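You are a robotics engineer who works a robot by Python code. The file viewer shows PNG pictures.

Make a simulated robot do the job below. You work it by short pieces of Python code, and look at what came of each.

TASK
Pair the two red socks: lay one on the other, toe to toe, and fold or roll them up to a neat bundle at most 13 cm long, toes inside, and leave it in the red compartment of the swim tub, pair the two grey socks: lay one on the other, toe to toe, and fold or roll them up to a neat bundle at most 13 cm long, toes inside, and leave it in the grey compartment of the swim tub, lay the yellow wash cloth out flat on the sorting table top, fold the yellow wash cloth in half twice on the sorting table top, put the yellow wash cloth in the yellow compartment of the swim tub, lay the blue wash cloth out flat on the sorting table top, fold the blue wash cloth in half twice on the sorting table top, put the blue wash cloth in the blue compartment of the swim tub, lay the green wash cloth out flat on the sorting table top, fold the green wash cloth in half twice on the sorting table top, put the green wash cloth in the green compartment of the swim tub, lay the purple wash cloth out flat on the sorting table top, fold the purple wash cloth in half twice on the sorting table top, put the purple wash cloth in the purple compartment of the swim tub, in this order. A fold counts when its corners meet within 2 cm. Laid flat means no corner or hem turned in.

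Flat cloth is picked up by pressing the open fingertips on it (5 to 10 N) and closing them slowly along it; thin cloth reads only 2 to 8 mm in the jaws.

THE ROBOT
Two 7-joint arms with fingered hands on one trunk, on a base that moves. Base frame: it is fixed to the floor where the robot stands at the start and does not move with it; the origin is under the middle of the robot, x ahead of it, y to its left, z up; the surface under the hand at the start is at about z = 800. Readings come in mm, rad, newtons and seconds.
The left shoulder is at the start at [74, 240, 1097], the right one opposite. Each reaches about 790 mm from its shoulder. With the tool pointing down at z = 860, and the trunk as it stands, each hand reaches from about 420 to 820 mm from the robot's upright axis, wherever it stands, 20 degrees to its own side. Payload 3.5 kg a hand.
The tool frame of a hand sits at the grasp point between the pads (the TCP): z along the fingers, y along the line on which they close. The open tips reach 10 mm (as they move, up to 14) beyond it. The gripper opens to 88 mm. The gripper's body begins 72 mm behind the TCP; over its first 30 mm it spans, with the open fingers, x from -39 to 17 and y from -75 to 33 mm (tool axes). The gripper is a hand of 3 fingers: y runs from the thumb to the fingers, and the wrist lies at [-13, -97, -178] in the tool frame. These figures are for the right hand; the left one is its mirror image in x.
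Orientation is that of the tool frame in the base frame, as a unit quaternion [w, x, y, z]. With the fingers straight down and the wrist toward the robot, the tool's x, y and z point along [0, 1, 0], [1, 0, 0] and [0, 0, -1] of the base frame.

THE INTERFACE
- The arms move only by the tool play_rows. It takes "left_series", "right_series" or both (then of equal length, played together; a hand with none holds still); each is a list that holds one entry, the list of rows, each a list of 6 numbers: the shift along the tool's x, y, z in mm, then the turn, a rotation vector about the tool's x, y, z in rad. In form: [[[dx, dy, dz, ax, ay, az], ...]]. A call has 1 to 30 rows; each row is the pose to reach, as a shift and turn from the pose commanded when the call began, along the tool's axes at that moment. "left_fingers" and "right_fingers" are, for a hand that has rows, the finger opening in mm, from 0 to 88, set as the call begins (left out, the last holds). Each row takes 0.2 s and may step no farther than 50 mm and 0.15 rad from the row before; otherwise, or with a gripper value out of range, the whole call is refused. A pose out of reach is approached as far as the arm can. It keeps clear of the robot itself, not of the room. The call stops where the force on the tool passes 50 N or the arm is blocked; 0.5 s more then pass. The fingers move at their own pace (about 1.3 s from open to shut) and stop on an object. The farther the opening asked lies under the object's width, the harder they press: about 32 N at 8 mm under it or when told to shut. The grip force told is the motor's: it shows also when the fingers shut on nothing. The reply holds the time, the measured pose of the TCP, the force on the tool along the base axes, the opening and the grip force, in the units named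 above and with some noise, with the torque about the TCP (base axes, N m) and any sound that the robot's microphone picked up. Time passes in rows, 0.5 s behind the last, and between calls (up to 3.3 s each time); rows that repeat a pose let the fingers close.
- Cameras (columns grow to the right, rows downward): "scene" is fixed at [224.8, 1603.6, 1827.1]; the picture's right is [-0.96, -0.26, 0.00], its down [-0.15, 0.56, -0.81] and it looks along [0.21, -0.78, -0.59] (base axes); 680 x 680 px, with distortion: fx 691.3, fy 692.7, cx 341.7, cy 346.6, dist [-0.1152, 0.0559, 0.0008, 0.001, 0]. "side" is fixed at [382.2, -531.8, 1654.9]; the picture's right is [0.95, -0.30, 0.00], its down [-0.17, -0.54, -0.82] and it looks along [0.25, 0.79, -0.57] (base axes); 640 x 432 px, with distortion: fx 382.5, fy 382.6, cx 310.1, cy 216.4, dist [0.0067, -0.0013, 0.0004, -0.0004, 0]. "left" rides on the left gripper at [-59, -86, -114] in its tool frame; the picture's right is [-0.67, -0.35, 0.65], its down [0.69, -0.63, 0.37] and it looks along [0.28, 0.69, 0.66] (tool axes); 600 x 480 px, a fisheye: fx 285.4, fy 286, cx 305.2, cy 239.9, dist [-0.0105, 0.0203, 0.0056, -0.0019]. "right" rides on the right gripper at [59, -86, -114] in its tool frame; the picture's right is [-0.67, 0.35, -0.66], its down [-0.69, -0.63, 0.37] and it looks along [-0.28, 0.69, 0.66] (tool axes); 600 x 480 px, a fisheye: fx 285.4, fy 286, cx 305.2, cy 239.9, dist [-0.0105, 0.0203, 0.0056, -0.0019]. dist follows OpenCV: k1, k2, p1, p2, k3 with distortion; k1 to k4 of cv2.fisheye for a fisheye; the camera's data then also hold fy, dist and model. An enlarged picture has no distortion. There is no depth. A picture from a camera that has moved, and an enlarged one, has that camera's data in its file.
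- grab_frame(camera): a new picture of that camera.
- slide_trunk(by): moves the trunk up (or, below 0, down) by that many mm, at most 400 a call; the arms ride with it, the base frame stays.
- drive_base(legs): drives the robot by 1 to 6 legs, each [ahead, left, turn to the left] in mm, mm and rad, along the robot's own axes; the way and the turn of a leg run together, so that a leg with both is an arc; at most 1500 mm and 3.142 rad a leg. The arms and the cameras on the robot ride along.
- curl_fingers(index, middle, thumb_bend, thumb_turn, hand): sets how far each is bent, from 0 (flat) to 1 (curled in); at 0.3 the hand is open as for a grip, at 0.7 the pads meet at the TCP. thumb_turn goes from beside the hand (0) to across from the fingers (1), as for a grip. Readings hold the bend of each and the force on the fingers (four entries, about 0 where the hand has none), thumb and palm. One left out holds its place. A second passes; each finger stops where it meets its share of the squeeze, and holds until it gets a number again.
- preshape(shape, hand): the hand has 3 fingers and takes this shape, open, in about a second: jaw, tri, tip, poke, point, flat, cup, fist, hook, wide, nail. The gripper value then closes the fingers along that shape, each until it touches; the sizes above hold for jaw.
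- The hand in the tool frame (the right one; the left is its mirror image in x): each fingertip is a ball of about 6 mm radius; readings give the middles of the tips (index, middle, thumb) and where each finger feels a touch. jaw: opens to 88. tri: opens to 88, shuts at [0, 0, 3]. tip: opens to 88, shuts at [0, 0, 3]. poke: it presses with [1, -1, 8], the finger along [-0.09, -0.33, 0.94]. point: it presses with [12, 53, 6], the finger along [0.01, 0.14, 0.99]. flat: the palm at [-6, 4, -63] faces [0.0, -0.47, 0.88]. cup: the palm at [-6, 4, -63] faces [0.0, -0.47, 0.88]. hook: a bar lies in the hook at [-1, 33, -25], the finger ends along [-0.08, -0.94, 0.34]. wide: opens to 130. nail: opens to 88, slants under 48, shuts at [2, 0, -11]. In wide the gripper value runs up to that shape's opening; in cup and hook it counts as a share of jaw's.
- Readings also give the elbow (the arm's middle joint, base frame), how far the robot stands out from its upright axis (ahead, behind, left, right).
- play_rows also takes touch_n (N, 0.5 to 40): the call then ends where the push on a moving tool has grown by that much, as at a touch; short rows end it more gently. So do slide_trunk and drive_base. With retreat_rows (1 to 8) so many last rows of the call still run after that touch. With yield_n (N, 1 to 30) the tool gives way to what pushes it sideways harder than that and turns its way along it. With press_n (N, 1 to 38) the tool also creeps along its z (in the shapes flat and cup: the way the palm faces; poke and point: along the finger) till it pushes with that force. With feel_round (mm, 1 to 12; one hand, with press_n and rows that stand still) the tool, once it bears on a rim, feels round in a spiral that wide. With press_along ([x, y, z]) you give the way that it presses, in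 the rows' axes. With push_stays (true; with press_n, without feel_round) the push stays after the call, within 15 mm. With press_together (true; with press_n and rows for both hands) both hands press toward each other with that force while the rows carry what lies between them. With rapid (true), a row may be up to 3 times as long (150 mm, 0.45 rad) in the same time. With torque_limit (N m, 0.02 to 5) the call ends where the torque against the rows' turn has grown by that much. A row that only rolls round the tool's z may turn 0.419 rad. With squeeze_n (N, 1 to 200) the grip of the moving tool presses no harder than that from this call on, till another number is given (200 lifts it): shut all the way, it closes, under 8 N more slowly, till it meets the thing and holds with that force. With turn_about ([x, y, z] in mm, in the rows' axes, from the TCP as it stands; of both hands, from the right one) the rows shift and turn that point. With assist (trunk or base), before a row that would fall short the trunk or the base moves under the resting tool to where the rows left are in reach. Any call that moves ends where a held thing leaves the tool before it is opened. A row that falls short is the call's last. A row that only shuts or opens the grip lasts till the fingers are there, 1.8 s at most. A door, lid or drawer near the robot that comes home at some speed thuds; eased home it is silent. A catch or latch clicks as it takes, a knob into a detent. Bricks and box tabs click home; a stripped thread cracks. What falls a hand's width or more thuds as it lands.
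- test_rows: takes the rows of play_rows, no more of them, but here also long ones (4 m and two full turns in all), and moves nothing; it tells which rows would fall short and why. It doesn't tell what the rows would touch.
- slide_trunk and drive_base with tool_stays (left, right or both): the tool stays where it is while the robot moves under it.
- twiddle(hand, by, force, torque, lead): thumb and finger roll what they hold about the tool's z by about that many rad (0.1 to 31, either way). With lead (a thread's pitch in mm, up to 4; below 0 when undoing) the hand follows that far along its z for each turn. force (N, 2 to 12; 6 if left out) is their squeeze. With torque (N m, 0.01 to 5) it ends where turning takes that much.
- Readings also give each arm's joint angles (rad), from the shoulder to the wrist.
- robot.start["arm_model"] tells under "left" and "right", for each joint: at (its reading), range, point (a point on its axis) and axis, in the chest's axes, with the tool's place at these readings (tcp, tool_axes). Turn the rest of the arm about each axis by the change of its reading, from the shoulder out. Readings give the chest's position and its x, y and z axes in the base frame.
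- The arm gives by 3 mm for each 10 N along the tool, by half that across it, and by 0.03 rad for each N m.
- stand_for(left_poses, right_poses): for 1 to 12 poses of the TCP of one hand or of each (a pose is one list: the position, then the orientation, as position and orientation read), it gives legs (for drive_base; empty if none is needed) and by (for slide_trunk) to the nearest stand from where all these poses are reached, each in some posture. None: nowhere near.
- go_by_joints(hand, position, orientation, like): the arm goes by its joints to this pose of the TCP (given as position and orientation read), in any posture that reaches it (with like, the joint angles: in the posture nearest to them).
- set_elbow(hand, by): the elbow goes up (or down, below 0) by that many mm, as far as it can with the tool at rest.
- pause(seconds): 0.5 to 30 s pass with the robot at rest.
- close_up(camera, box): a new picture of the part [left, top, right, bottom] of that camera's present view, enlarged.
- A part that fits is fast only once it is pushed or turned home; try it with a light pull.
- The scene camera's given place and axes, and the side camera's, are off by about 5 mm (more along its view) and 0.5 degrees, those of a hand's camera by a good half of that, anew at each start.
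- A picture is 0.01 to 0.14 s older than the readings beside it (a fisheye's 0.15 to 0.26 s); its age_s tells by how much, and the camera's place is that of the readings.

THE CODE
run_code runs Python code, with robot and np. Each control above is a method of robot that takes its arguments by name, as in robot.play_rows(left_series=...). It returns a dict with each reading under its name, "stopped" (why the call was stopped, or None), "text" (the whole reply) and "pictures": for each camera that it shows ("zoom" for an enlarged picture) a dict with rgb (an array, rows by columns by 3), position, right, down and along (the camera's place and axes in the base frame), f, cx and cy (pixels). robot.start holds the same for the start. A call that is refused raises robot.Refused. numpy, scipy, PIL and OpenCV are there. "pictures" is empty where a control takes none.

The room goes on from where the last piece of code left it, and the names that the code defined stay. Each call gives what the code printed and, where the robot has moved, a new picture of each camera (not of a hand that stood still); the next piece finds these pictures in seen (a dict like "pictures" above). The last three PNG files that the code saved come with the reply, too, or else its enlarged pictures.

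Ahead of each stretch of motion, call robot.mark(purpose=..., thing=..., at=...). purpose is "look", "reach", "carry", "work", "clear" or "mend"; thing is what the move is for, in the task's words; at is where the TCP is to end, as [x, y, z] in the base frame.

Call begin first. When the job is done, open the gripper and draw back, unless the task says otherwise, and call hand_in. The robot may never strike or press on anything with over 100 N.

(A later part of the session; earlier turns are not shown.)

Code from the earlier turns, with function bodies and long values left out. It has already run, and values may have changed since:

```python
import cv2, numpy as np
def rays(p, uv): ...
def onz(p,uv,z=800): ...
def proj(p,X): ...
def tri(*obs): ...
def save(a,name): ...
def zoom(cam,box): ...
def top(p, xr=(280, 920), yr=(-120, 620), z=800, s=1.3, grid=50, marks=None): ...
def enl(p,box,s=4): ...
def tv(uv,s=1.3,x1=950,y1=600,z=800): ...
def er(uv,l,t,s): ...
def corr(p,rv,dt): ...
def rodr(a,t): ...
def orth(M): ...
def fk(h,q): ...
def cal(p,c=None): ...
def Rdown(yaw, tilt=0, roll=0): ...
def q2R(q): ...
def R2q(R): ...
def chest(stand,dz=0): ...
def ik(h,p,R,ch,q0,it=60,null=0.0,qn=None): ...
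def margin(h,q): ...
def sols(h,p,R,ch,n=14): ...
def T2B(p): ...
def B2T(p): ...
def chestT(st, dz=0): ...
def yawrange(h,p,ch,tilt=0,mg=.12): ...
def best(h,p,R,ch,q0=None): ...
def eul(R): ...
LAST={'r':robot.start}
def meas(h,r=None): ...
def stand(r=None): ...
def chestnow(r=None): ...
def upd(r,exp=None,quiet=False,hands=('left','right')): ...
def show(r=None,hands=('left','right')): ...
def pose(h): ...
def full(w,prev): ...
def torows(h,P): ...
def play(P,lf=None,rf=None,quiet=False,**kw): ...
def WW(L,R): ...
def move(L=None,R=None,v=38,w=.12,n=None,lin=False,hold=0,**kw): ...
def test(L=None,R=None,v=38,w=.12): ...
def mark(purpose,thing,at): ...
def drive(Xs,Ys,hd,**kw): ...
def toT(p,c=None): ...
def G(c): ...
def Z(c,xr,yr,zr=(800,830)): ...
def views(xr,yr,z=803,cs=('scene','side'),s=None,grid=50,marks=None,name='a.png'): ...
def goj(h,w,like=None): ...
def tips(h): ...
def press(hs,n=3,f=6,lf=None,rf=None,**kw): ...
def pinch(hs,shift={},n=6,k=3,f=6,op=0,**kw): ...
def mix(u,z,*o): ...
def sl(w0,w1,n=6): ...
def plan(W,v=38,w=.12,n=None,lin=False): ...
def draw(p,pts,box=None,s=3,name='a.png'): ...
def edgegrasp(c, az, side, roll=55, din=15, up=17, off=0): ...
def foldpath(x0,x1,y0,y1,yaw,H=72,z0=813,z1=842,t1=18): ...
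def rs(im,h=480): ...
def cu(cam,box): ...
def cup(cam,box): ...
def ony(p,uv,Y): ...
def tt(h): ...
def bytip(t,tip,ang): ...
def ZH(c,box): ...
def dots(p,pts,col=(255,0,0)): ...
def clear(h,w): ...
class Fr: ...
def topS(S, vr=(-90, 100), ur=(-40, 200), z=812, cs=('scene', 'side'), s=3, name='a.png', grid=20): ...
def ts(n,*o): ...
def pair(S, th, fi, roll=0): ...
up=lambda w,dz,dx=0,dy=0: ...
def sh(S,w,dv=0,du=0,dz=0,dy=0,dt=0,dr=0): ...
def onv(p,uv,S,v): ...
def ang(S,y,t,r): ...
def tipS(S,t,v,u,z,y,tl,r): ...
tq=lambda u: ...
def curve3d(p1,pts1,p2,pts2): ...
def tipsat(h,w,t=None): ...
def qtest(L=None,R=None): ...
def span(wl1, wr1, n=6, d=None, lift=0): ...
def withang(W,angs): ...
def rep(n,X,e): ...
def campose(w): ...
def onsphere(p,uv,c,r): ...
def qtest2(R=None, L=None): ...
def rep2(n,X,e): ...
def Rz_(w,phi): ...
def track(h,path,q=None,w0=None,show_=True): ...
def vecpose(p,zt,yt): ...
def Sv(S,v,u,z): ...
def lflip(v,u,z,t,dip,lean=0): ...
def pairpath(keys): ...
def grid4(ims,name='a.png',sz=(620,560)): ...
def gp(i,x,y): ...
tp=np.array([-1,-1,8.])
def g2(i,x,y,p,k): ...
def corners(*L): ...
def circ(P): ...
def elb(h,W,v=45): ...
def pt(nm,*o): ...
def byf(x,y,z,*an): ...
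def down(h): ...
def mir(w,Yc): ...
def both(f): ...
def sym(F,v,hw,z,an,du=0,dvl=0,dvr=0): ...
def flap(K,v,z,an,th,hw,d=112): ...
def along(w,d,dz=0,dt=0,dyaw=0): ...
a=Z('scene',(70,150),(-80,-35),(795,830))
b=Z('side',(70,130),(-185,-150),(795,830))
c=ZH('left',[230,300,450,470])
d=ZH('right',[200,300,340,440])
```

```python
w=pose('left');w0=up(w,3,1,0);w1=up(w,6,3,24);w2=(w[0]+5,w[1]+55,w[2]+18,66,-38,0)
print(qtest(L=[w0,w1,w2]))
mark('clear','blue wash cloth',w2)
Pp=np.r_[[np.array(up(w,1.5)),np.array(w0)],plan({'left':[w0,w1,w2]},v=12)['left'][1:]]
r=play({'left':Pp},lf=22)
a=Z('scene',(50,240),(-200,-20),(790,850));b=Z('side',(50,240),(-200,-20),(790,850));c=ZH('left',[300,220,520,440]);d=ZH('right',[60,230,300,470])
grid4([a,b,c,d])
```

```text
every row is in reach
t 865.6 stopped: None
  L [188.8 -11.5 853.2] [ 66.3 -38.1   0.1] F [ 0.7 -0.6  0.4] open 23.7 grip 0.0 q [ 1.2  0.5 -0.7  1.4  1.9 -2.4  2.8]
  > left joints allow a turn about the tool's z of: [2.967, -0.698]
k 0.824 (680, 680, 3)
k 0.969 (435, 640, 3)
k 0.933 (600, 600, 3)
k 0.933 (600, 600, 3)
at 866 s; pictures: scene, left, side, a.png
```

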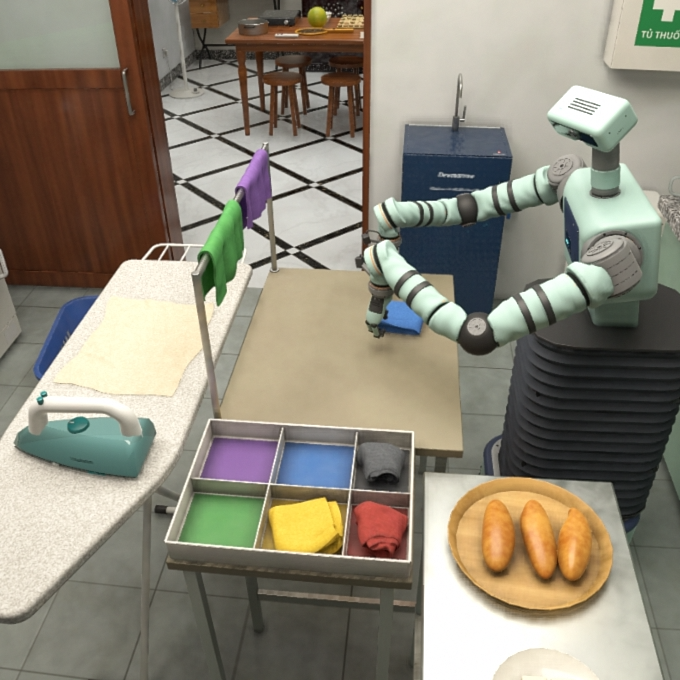

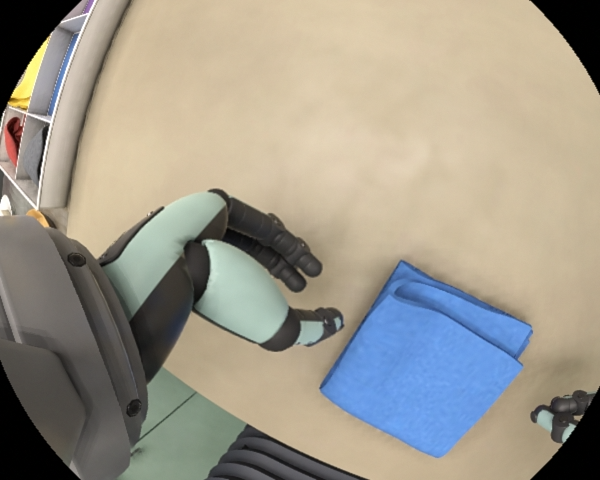

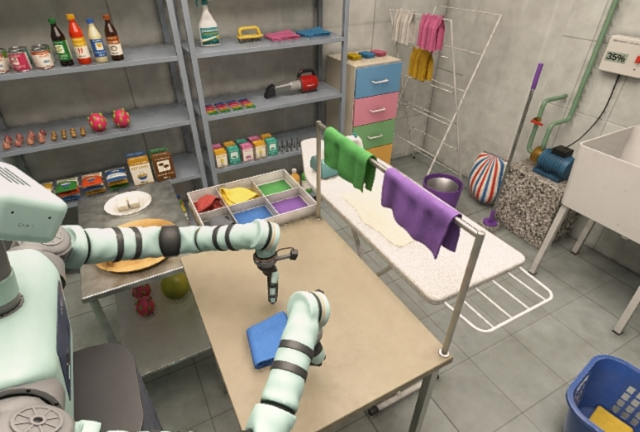

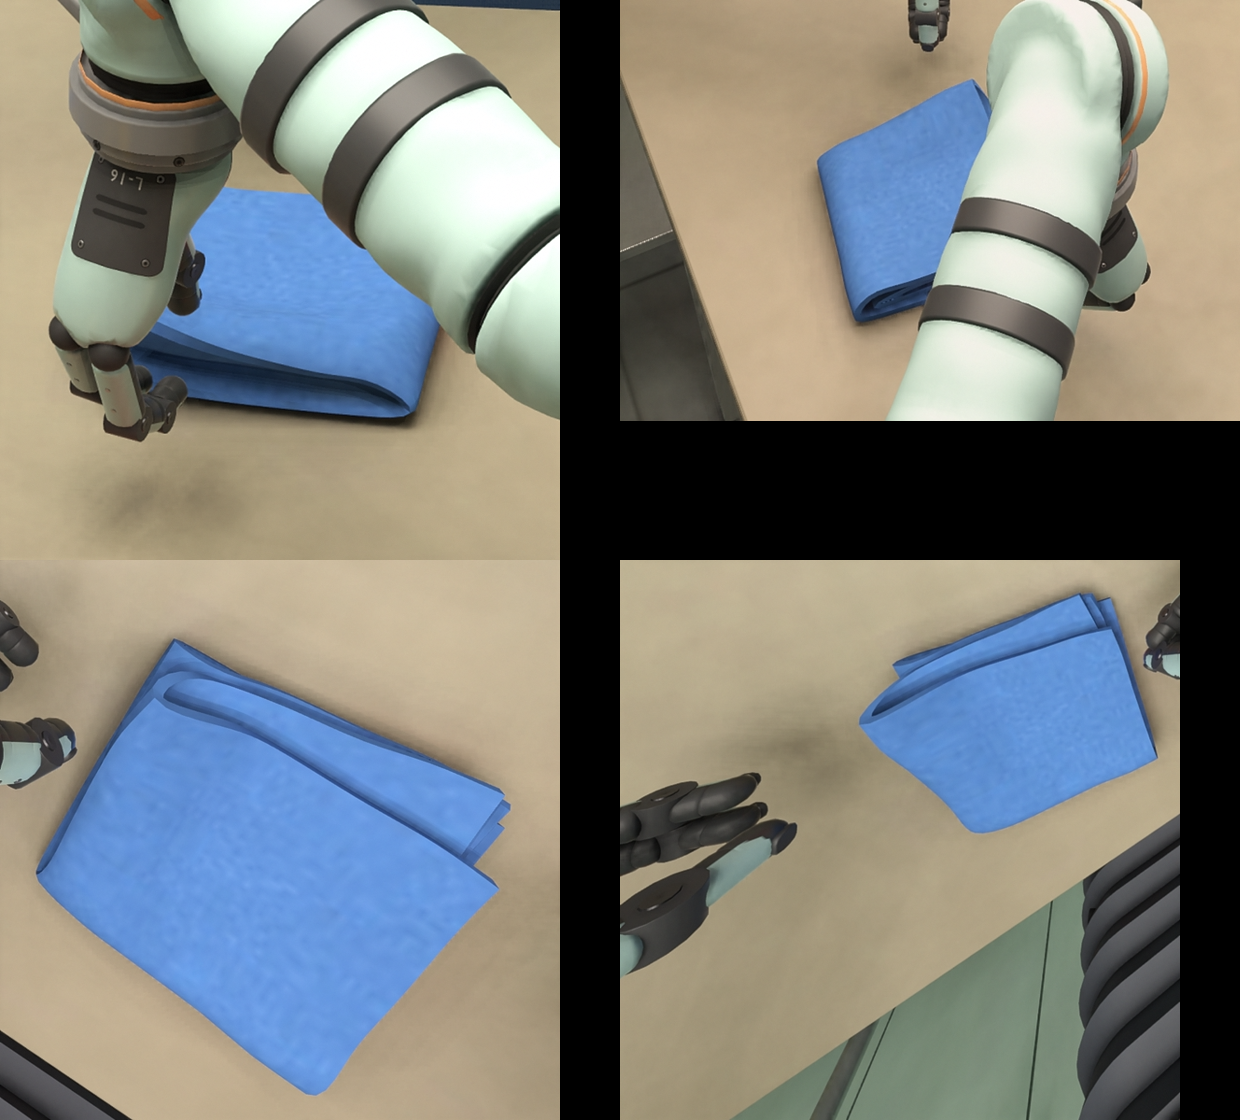

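```python
P=corners([gp(2,498,887),gp(3,1112,630)],[gp(2,502,793),gp(3,1080,596)],[gp(2,510,806),gp(3,1092,596)],[gp(2,504,826),gp(3,1110,599)])
pt('far crease',gp(2,175,640),gp(3,894,663));pt('flap crease',gp(2,156,690),gp(3,861,722),gp(1,975,81));pt('fold R',gp(2,315,1094),gp(3,1157,757));pt('fold L',gp(2,37,876),gp(3,975,832))
for nm in ['pinL','gR','tp','tfl','tfr','tf','TH']:
    if nm in globals(): print(nm,globals()[nm])
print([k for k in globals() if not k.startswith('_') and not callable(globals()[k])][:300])
```

```text
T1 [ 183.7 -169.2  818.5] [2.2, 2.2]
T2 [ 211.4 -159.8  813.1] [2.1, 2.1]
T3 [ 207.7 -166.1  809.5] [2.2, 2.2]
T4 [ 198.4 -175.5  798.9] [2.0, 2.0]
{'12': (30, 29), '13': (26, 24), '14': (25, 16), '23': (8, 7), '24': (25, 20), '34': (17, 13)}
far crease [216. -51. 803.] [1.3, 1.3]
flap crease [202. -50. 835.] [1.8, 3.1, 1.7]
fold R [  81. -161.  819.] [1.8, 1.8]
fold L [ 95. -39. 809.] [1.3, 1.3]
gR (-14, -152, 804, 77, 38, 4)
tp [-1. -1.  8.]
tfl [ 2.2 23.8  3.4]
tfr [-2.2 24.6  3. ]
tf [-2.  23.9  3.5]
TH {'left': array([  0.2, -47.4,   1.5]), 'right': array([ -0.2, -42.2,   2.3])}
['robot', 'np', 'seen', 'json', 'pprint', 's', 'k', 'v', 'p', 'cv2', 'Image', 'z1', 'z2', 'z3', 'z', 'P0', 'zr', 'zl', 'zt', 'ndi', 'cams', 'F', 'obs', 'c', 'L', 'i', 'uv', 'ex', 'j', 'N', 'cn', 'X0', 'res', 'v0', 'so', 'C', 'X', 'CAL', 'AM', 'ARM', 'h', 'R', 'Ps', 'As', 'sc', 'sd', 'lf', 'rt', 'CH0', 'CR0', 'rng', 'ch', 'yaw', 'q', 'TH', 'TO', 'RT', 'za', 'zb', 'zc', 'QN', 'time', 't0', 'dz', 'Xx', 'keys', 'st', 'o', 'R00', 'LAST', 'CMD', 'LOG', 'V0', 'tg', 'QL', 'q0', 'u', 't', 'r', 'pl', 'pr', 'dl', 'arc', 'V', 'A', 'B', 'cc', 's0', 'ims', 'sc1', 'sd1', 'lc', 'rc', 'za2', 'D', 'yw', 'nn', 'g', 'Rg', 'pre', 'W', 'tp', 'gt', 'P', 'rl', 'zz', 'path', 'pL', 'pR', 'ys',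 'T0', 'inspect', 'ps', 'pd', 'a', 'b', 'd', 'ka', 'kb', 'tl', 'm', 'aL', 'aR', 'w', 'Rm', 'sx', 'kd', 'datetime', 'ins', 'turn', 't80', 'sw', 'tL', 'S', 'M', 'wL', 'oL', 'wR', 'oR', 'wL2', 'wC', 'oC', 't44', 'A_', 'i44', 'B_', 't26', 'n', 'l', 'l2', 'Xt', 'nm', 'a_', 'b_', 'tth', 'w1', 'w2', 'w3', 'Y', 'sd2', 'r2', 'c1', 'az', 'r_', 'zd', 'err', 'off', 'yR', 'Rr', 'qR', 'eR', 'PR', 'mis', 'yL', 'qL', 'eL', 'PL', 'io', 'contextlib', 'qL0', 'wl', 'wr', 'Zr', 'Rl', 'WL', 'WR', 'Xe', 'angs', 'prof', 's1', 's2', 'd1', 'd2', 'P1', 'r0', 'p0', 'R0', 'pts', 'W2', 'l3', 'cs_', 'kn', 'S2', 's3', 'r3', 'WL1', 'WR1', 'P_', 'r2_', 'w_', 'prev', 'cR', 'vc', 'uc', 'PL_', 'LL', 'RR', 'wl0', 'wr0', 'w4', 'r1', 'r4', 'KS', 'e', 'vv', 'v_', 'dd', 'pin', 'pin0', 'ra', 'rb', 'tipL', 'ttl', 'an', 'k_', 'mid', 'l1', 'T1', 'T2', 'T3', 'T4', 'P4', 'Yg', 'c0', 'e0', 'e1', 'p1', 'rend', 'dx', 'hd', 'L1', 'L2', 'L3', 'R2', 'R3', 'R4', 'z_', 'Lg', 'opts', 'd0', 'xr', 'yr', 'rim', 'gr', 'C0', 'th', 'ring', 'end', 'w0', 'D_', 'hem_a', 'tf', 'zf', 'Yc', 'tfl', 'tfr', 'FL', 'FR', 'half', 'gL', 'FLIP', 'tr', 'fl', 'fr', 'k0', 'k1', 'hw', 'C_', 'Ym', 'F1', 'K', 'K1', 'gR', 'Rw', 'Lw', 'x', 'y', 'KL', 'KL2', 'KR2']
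at 866 s; pictures: none, as the robot has not moved
```

```python
angL=(-95,20,-12);pinP=(204,-136,820)
pin=bytip(tp,pinP,angL);pin0=up(pin,28,0,8)
angR=(84,40,8)
tth=np.array([0,-18,2.5])
preR=bytip(tth,(166,-190,816),angR)
WL=[(190,-15,875,35,-22,-38),(192,-35,885,-10,0,-48),(198,-80,875,-55,14,-34),pin0]
WR=[(180,-208,858,-35,-22,42),(175,-210,866,5,0,54),(170,-200,852,48,26,38),preR]
print(np.round(pin,1),np.round(preR,1));print(qtest2(L=WL+[pin],R=WR+[preR]))
E=elb('left',WL);E=elb('right',WR)
print(clear('left',pin),clear('right',preR))
```

```text
[ 206.8 -134.6  827.5  -95.    20.   -12. ] [ 167.6 -177.9  829.5   84.    40.     8. ]
every row is in reach
left elbow lowest [-106.  274.  922.    0.] end [  -8.   89. 1008.    0.] maxerr 0.0 q [ 1.3  0.1 -0.1  0.5  2.  -1.9 -0.7]
right elbow lowest [-143. -478.  883.    0.] end [ -97. -417.  890.    0.] maxerr 0.0 q [ 0.8  0.4 -0.1  1.2  2.3 -1.7 -0.8]
('body low', array([267.7, -47.8, 860.4]), 'wrist', array([269.4,  10.3, 955.4]), 'cam', array([183.6,  -8.9, 914.4])) ('body low', array([ 205.6, -282.2,  831.7]), 'wrist', array([ 185.6, -367.3,  900.8]), 'cam', array([ 110.3, -316.4,  867. ]))
at 866 s; pictures: scene, side
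```

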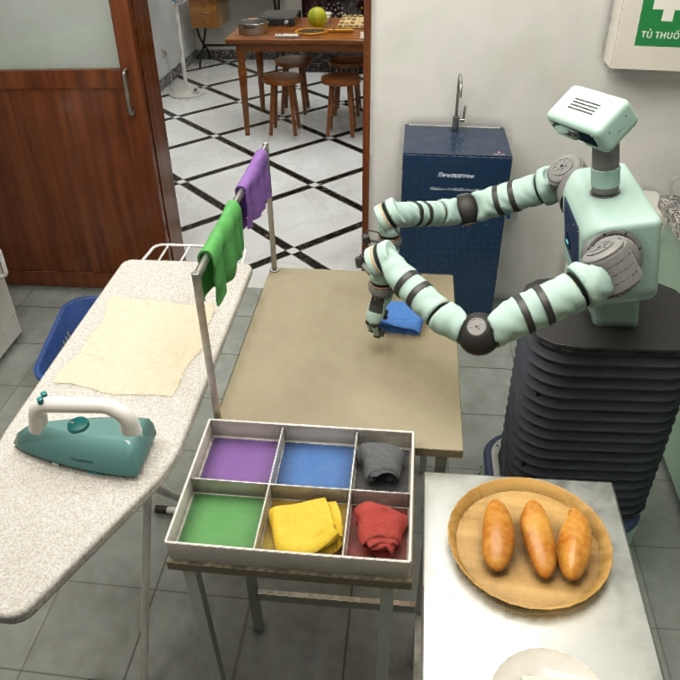

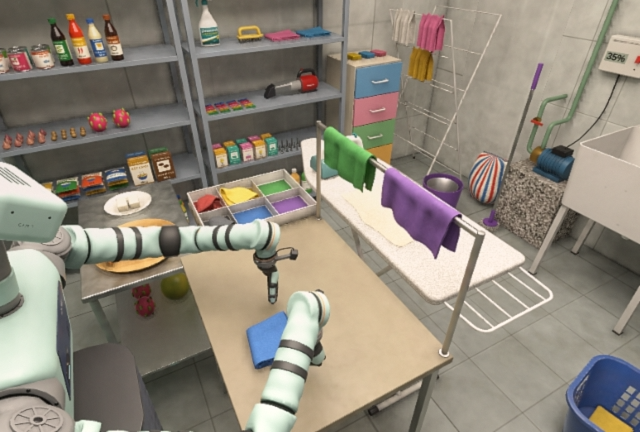

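```python
angL=(-92,20,-5)
pin=bytip(tp,pinP,angL);pin0=up(pin,24,0,6);WL[-1]=pin0
mark('mend','blue wash cloth',pin0)
r=robot.preshape(shape='poke',hand='left');LAST['r']=r
r=move(L=WL,R=WR,rf=24,v=30,w=.135)
print(tt('left'),tips('left').round(),tt('right'),tips('right').round())
a=Z('scene',(120,240),(-200,-100),(790,850));b=Z('side',(120,240),(-200,-100),(790,850));c=ZH('left',[230,170,430,370]);d=ZH('right',[170,170,370,370])
grid4([a,b,c,d])
```

```text
t 873.3 stopped: None
  L [ 205.8 -130.2  852.3] [-92.  20.  -5.] F [ 1.  -0.3  0.5] open 0.0 grip 0.1 q [ 1.2  0.3 -0.5  0.9  2.1 -1.6 -0.7]
  R [ 168.1 -179.2  828.8] [83.9 40.3  8.1] F [-0.9 -0.9  0.2] open 23.0 grip 0.0 q [ 0.8  0.5 -0.3  1.2  2.3 -1.6 -0.8]
  > left joints allow a turn about the tool's z of: [0.349, -3.142] | right joints allow a turn about the tool's z of: [2.793, -3.316]
[[ -2.5  -2.8   1.1]
 [  6.9  -2.7 -39.8]
 [ -4.4  -2.7 -33.9]] [[ 203. -128.  851.]
 [ 217. -115.  888.]
 [ 205. -116.  883.]] [[  5.9  17.3   4. ]
 [ -9.   18.6   3.4]
 [  0.3 -19.2   2.9]] [[ 163. -163.  838.]
 [ 178. -163.  837.]
 [ 166. -192.  814.]]
k 0.824 (680, 680, 3)
k 0.969 (435, 640, 3)
k 0.933 (600, 600, 3)
k 0.933 (600, 600, 3)
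at 873 s; pictures: scene, right, left, side, a.png
```

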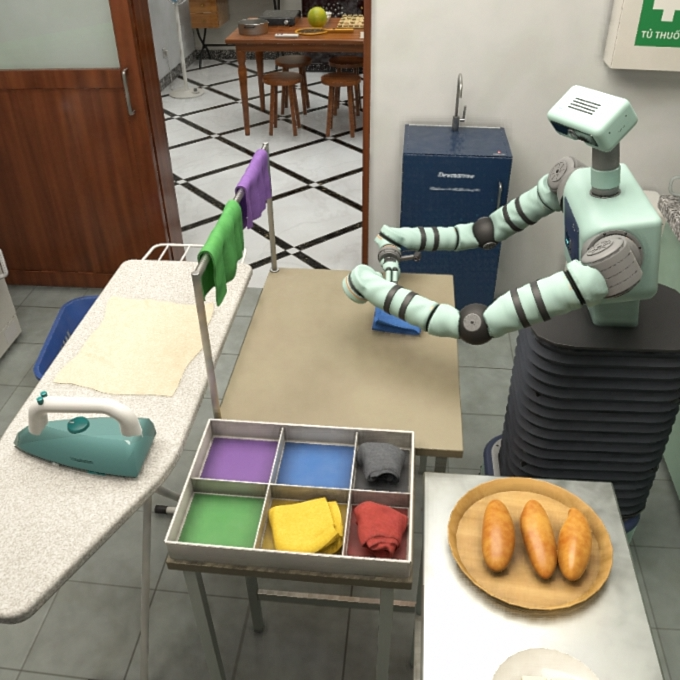

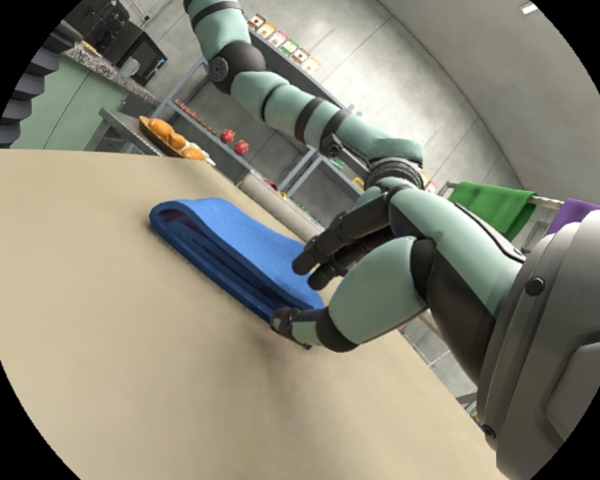

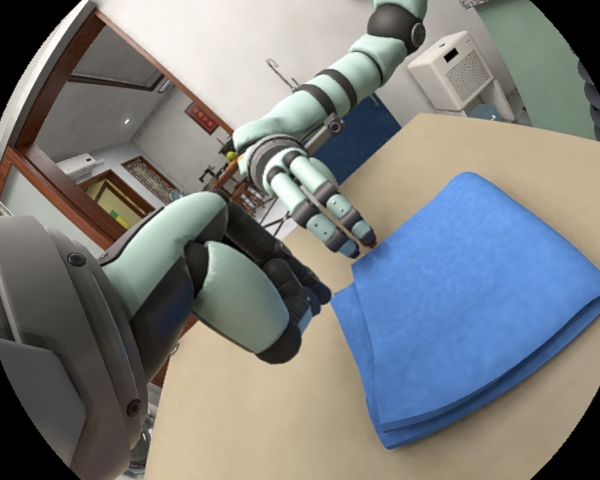

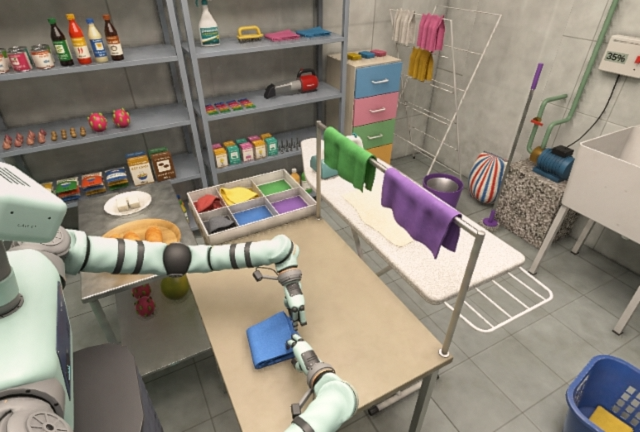

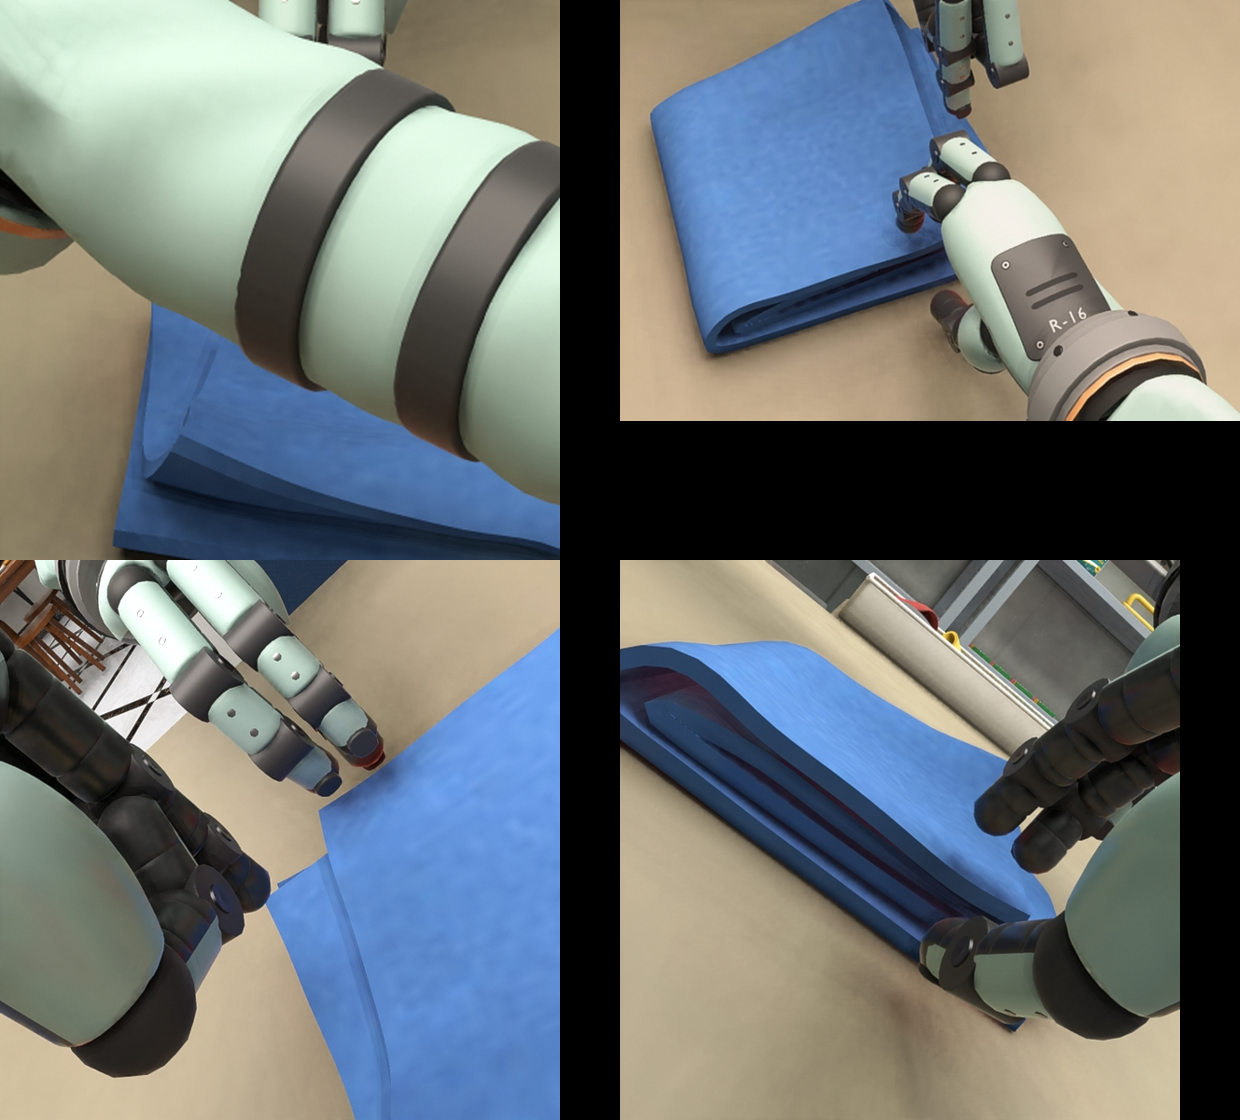

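```python
tpc=tt('left')[0];w=bytip(tpc,(204,-139,824),angL)
mark('mend','blue wash cloth',w)
r=move(L=[w],v=14,quiet=True)
r=play({'left':np.repeat([pose('left')],5,0)},press_n=4,push_stays=True,press_along=down('left'))
print(tips('left').round(1))
tth=tt('right')[2]
W=[bytip(tth,p,angR) for p in [(166,-182,811),(166,-173,812),(166,-166,817)]]
r=move(R=W,v=6)
print(tips('right').round(1),tips('left').round(1))
a=Z('scene',(120,240),(-200,-100),(790,850));b=Z('side',(120,240),(-200,-100),(790,850));c=ZH('left',[260,190,420,350]);d=ZH('right',[190,200,350,360])
grid4([a,b,c,d])
```

```text
t 875.9 stopped: None
  L [ 207.7 -139.4  819.2] [-92.  20.  -5.] F [0.3 0.1 1.8] open 0.0 grip 0.1 q [ 1.2  0.2 -0.5  0.8  2.  -1.6 -0.8]
  > left joints allow a turn about the tool's z of: [0.175, -3.142]
[[ 205.2 -138.1  816.7]
 [ 218.5 -123.8  855. ]
 [ 206.7 -125.1  850.4]]
t 878.1 stopped: None
  R [ 167.4 -154.9  831.2] [83.9 40.1  8.1] F [-0.5 -0.6  0.8] open 23.0 grip 0.0 q [ 0.8  0.4 -0.3  1.2  2.3 -1.5 -0.8]
  > right joints allow a turn about the tool's z of: [2.793, -3.316]
[[ 162.7 -139.1  840. ]
 [ 177.6 -138.7  839.6]
 [ 165.3 -167.6  816.7]] [[ 204.3 -140.8  813.7]
 [ 217.7 -124.   852.2]
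 [ 205.2 -124.9  848.6]]
k 0.824 (680, 680, 3)
k 0.969 (435, 640, 3)
k 0.933 (600, 600, 3)
k 0.933 (600, 600, 3)
at 878 s; pictures: scene, right, left, side, a.png
```

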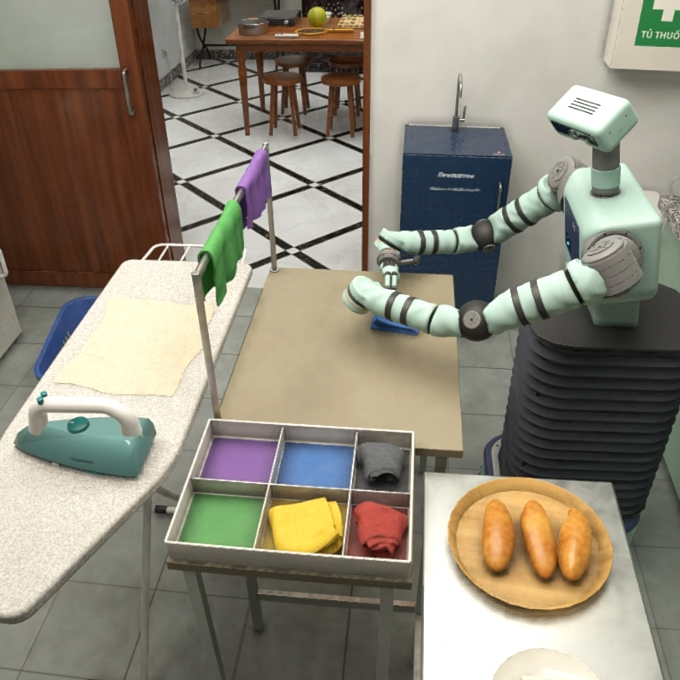

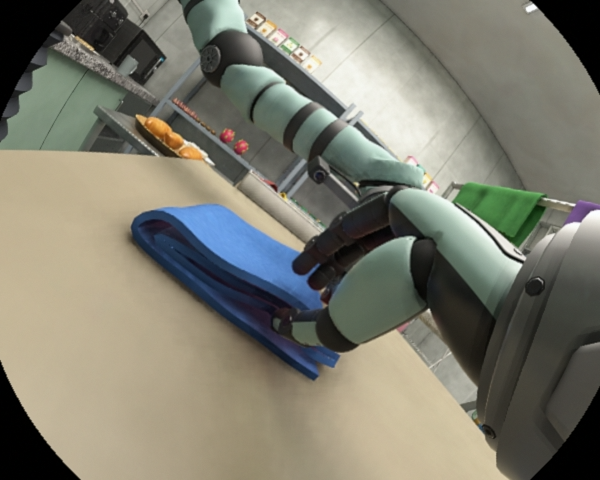

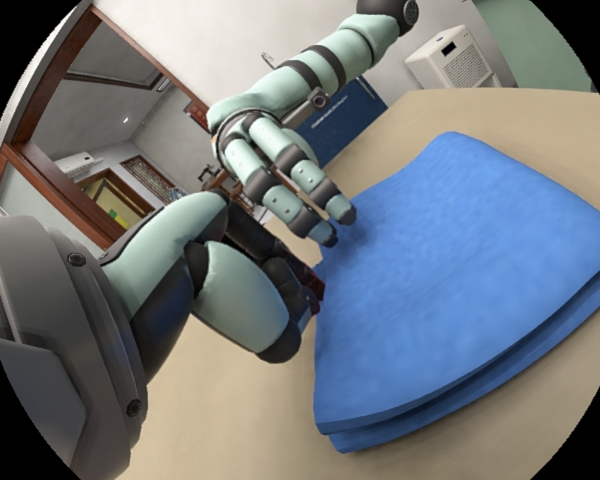

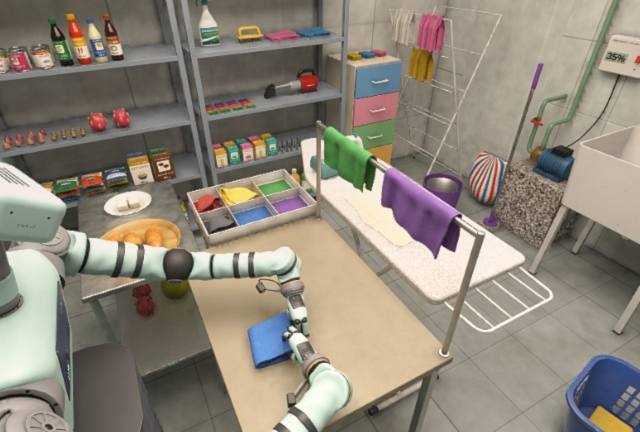

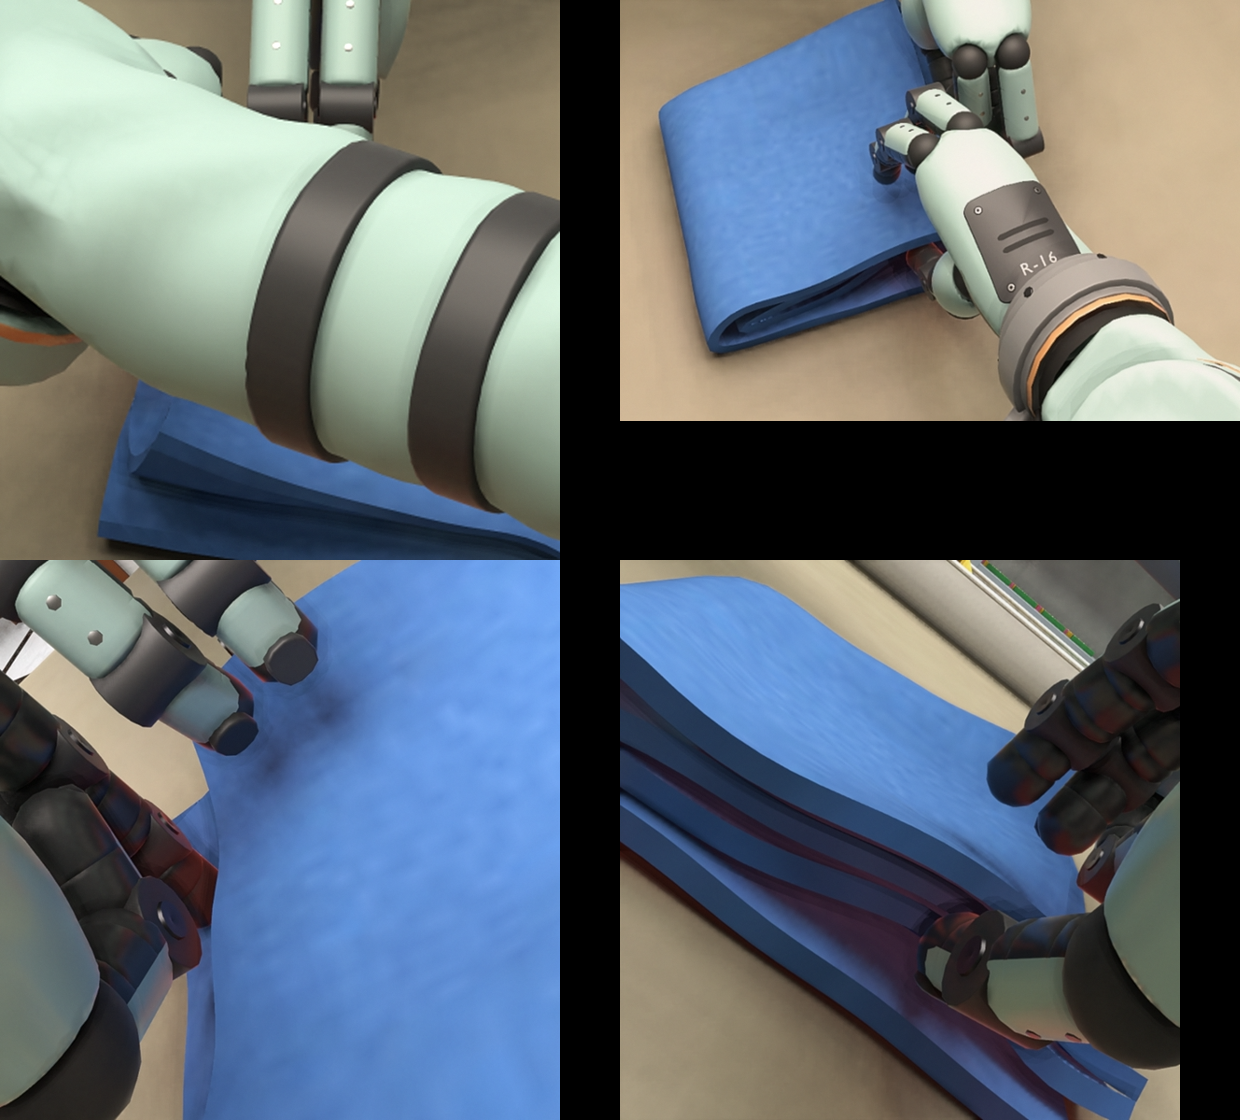

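```python
a=Z('side',(145,185),(-180,-150),(805,835));b=ZH('right',[240,280,320,360]);c=ZH('left',[290,190,370,270]);d=ZH('right',[270,300,370,400])
grid4([a,b,c,d])
```

```text
k 0.969 (435, 640, 3)
k 0.933 (600, 600, 3)
k 0.933 (600, 600, 3)
k 0.933 (600, 600, 3)
at 878 s; pictures: a.png
```

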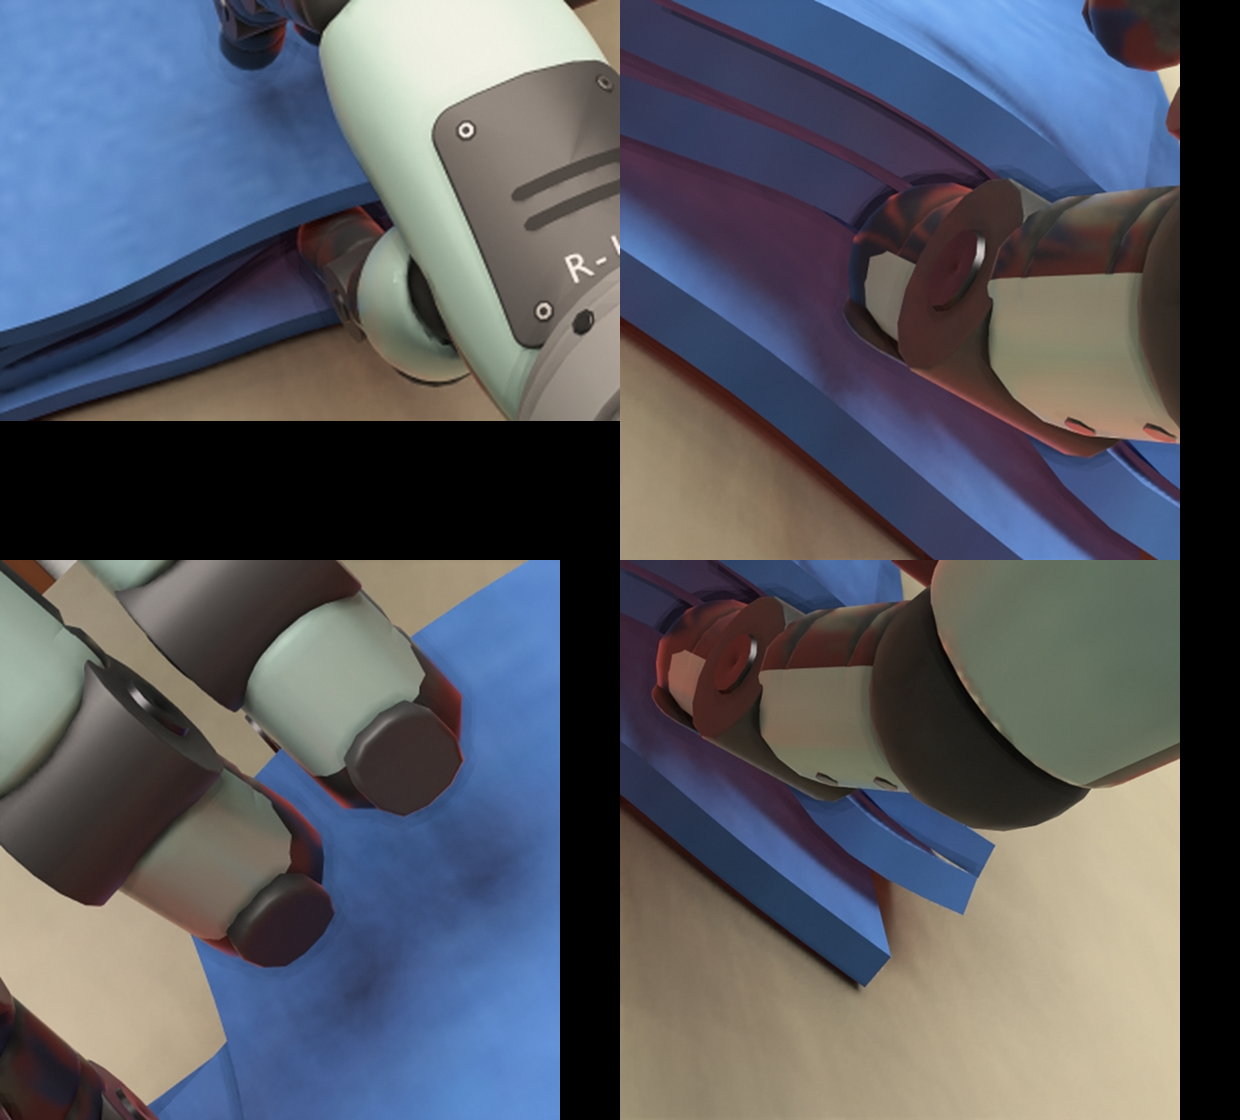

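```python
W=[bytip(tth,p,angR) for p in [(166,-170,819),(166,-170,823)]]
r=move(R=W,v=3,n=4)
print(tips('right').round(1),tips('left').round(1))
a=Z('side',(145,185),(-180,-150),(805,835));b=ZH('right',[220,270,330,380]);c=ZH('left',[290,190,370,270]);d=ZH('right',[130,200,370,400])
grid4([a,b,c,d])
```

```text
t 879.4 stopped: None
  R [ 167.1 -157.7  838.1] [84.  40.3  8. ] F [ 0.1 -0.7  0.2] open 23.0 grip 0.1 q [ 0.8  0.4 -0.3  1.2  2.3 -1.5 -0.8]
  > right joints allow a turn about the tool's z of: [2.793, -3.316]
[[ 162.4 -141.9  846.9]
 [ 177.3 -141.5  846.6]
 [ 165.1 -170.4  823.5]] [[ 204.6 -140.9  814.5]
 [ 217.6 -124.1  852.3]
 [ 205.2 -125.   848.7]]
k 0.969 (435, 640, 3)
k 0.933 (600, 600, 3)
k 0.933 (600, 600, 3)
k 0.933 (600, 600, 3)
at 879 s; pictures: scene, right, side, a.png
```

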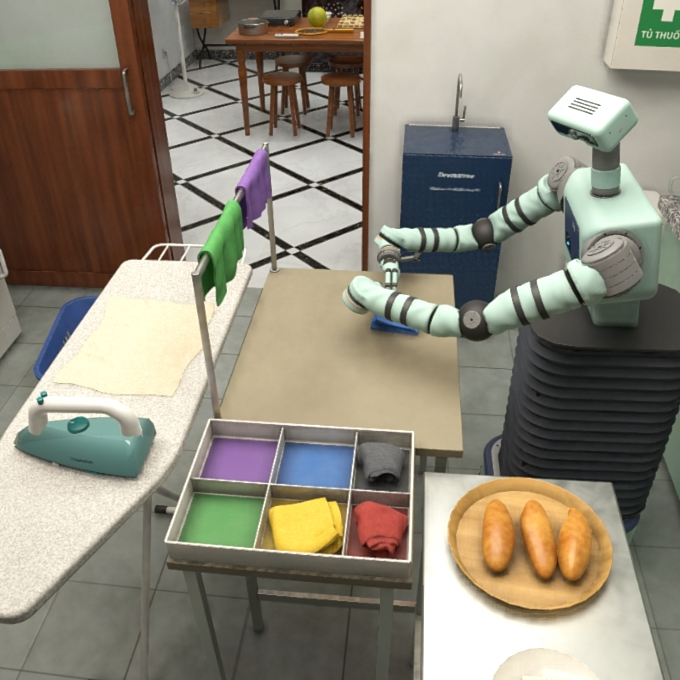

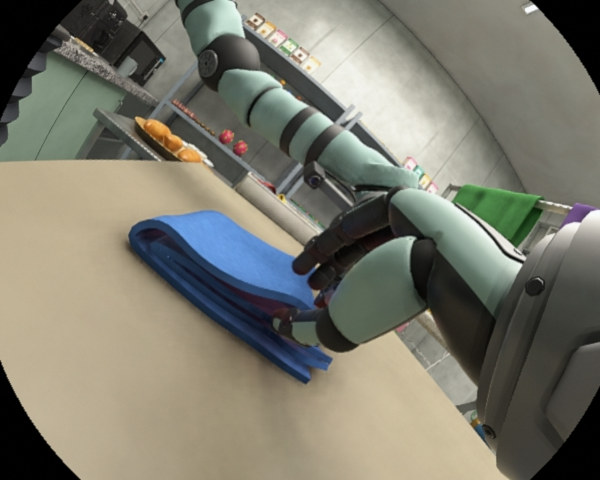

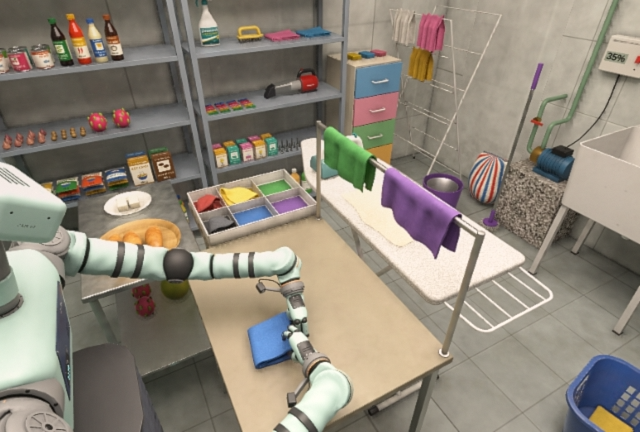

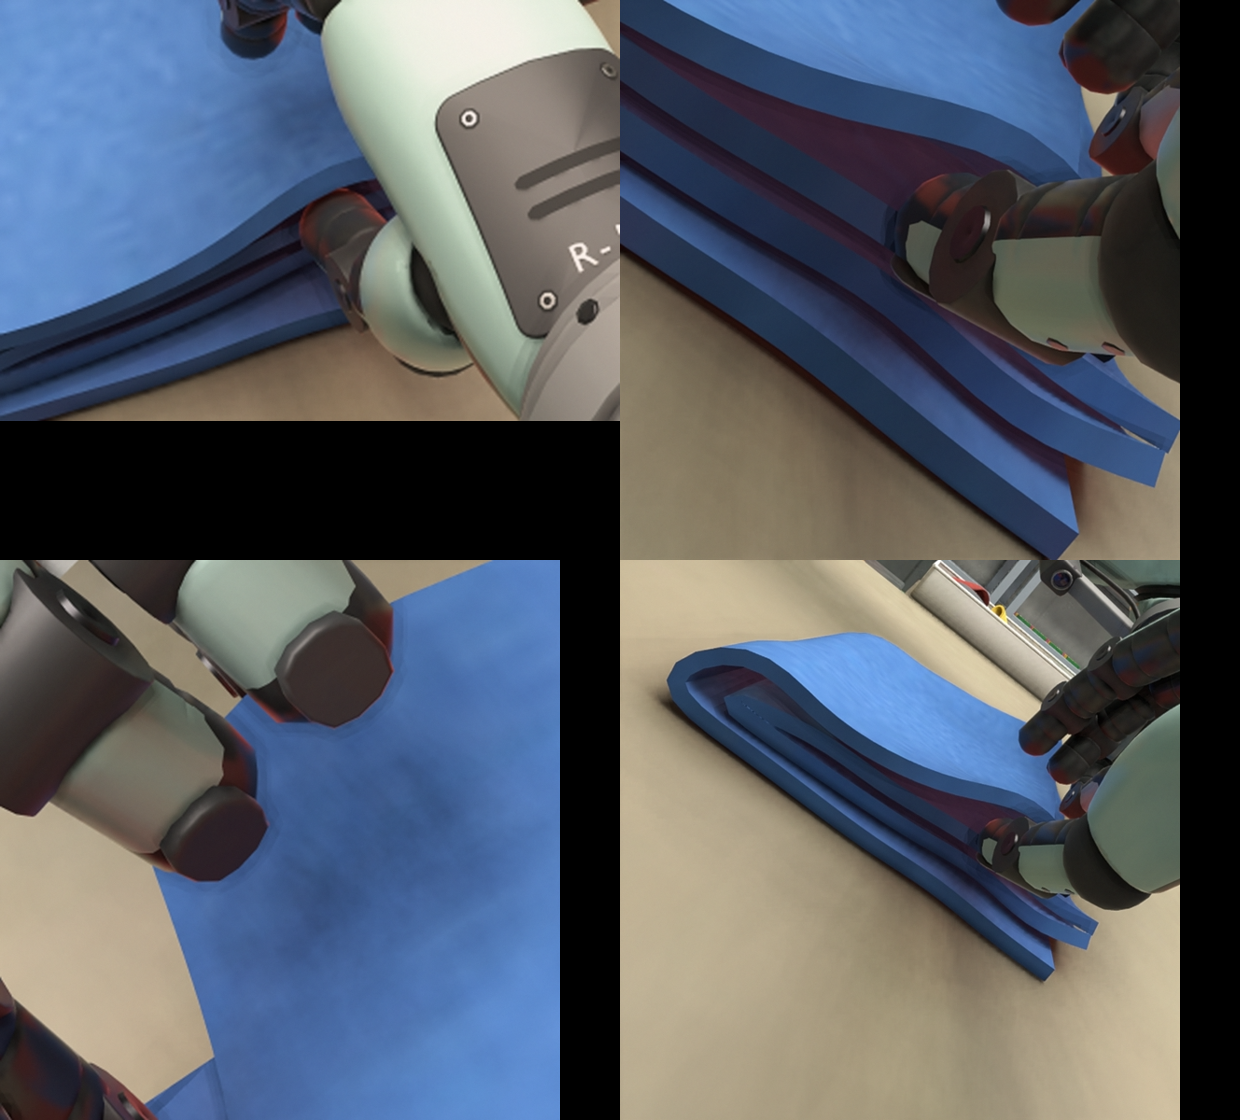

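```python
W=[bytip(tth,p,angR) for p in [(166,-165,824),(166,-159,824.5)]]
r=move(R=W,v=4,n=4)
print(tips('right').round(1),tips('left').round(1))
a=Z('side',(145,185),(-180,-150),(805,835));b=ZH('right',[220,270,330,380]);c=ZH('left',[290,190,370,270]);d=ZH('right',[130,200,370,400])
grid4([a,b,c,d])
```

```text
t 880.7 stopped: None
  R [ 168.8 -148.   840.5] [83.9 40.3  8.1] F [-0.2 -1.1  0. ] open 23.0 grip 0.1 q [ 0.8  0.4 -0.3  1.2  2.3 -1.5 -0.8]
  > right joints allow a turn about the tool's z of: [2.618, -3.316]
[[ 164.  -132.2  849.3]
 [ 179.  -131.8  849. ]
 [ 166.7 -160.7  825.9]] [[ 204.6 -140.9  814.5]
 [ 217.6 -124.1  852.3]
 [ 205.2 -125.   848.7]]
k 0.969 (435, 640, 3)
k 0.933 (600, 600, 3)
k 0.933 (600, 600, 3)
k 0.933 (600, 600, 3)
at 881 s; pictures: scene, right, side, a.png
```

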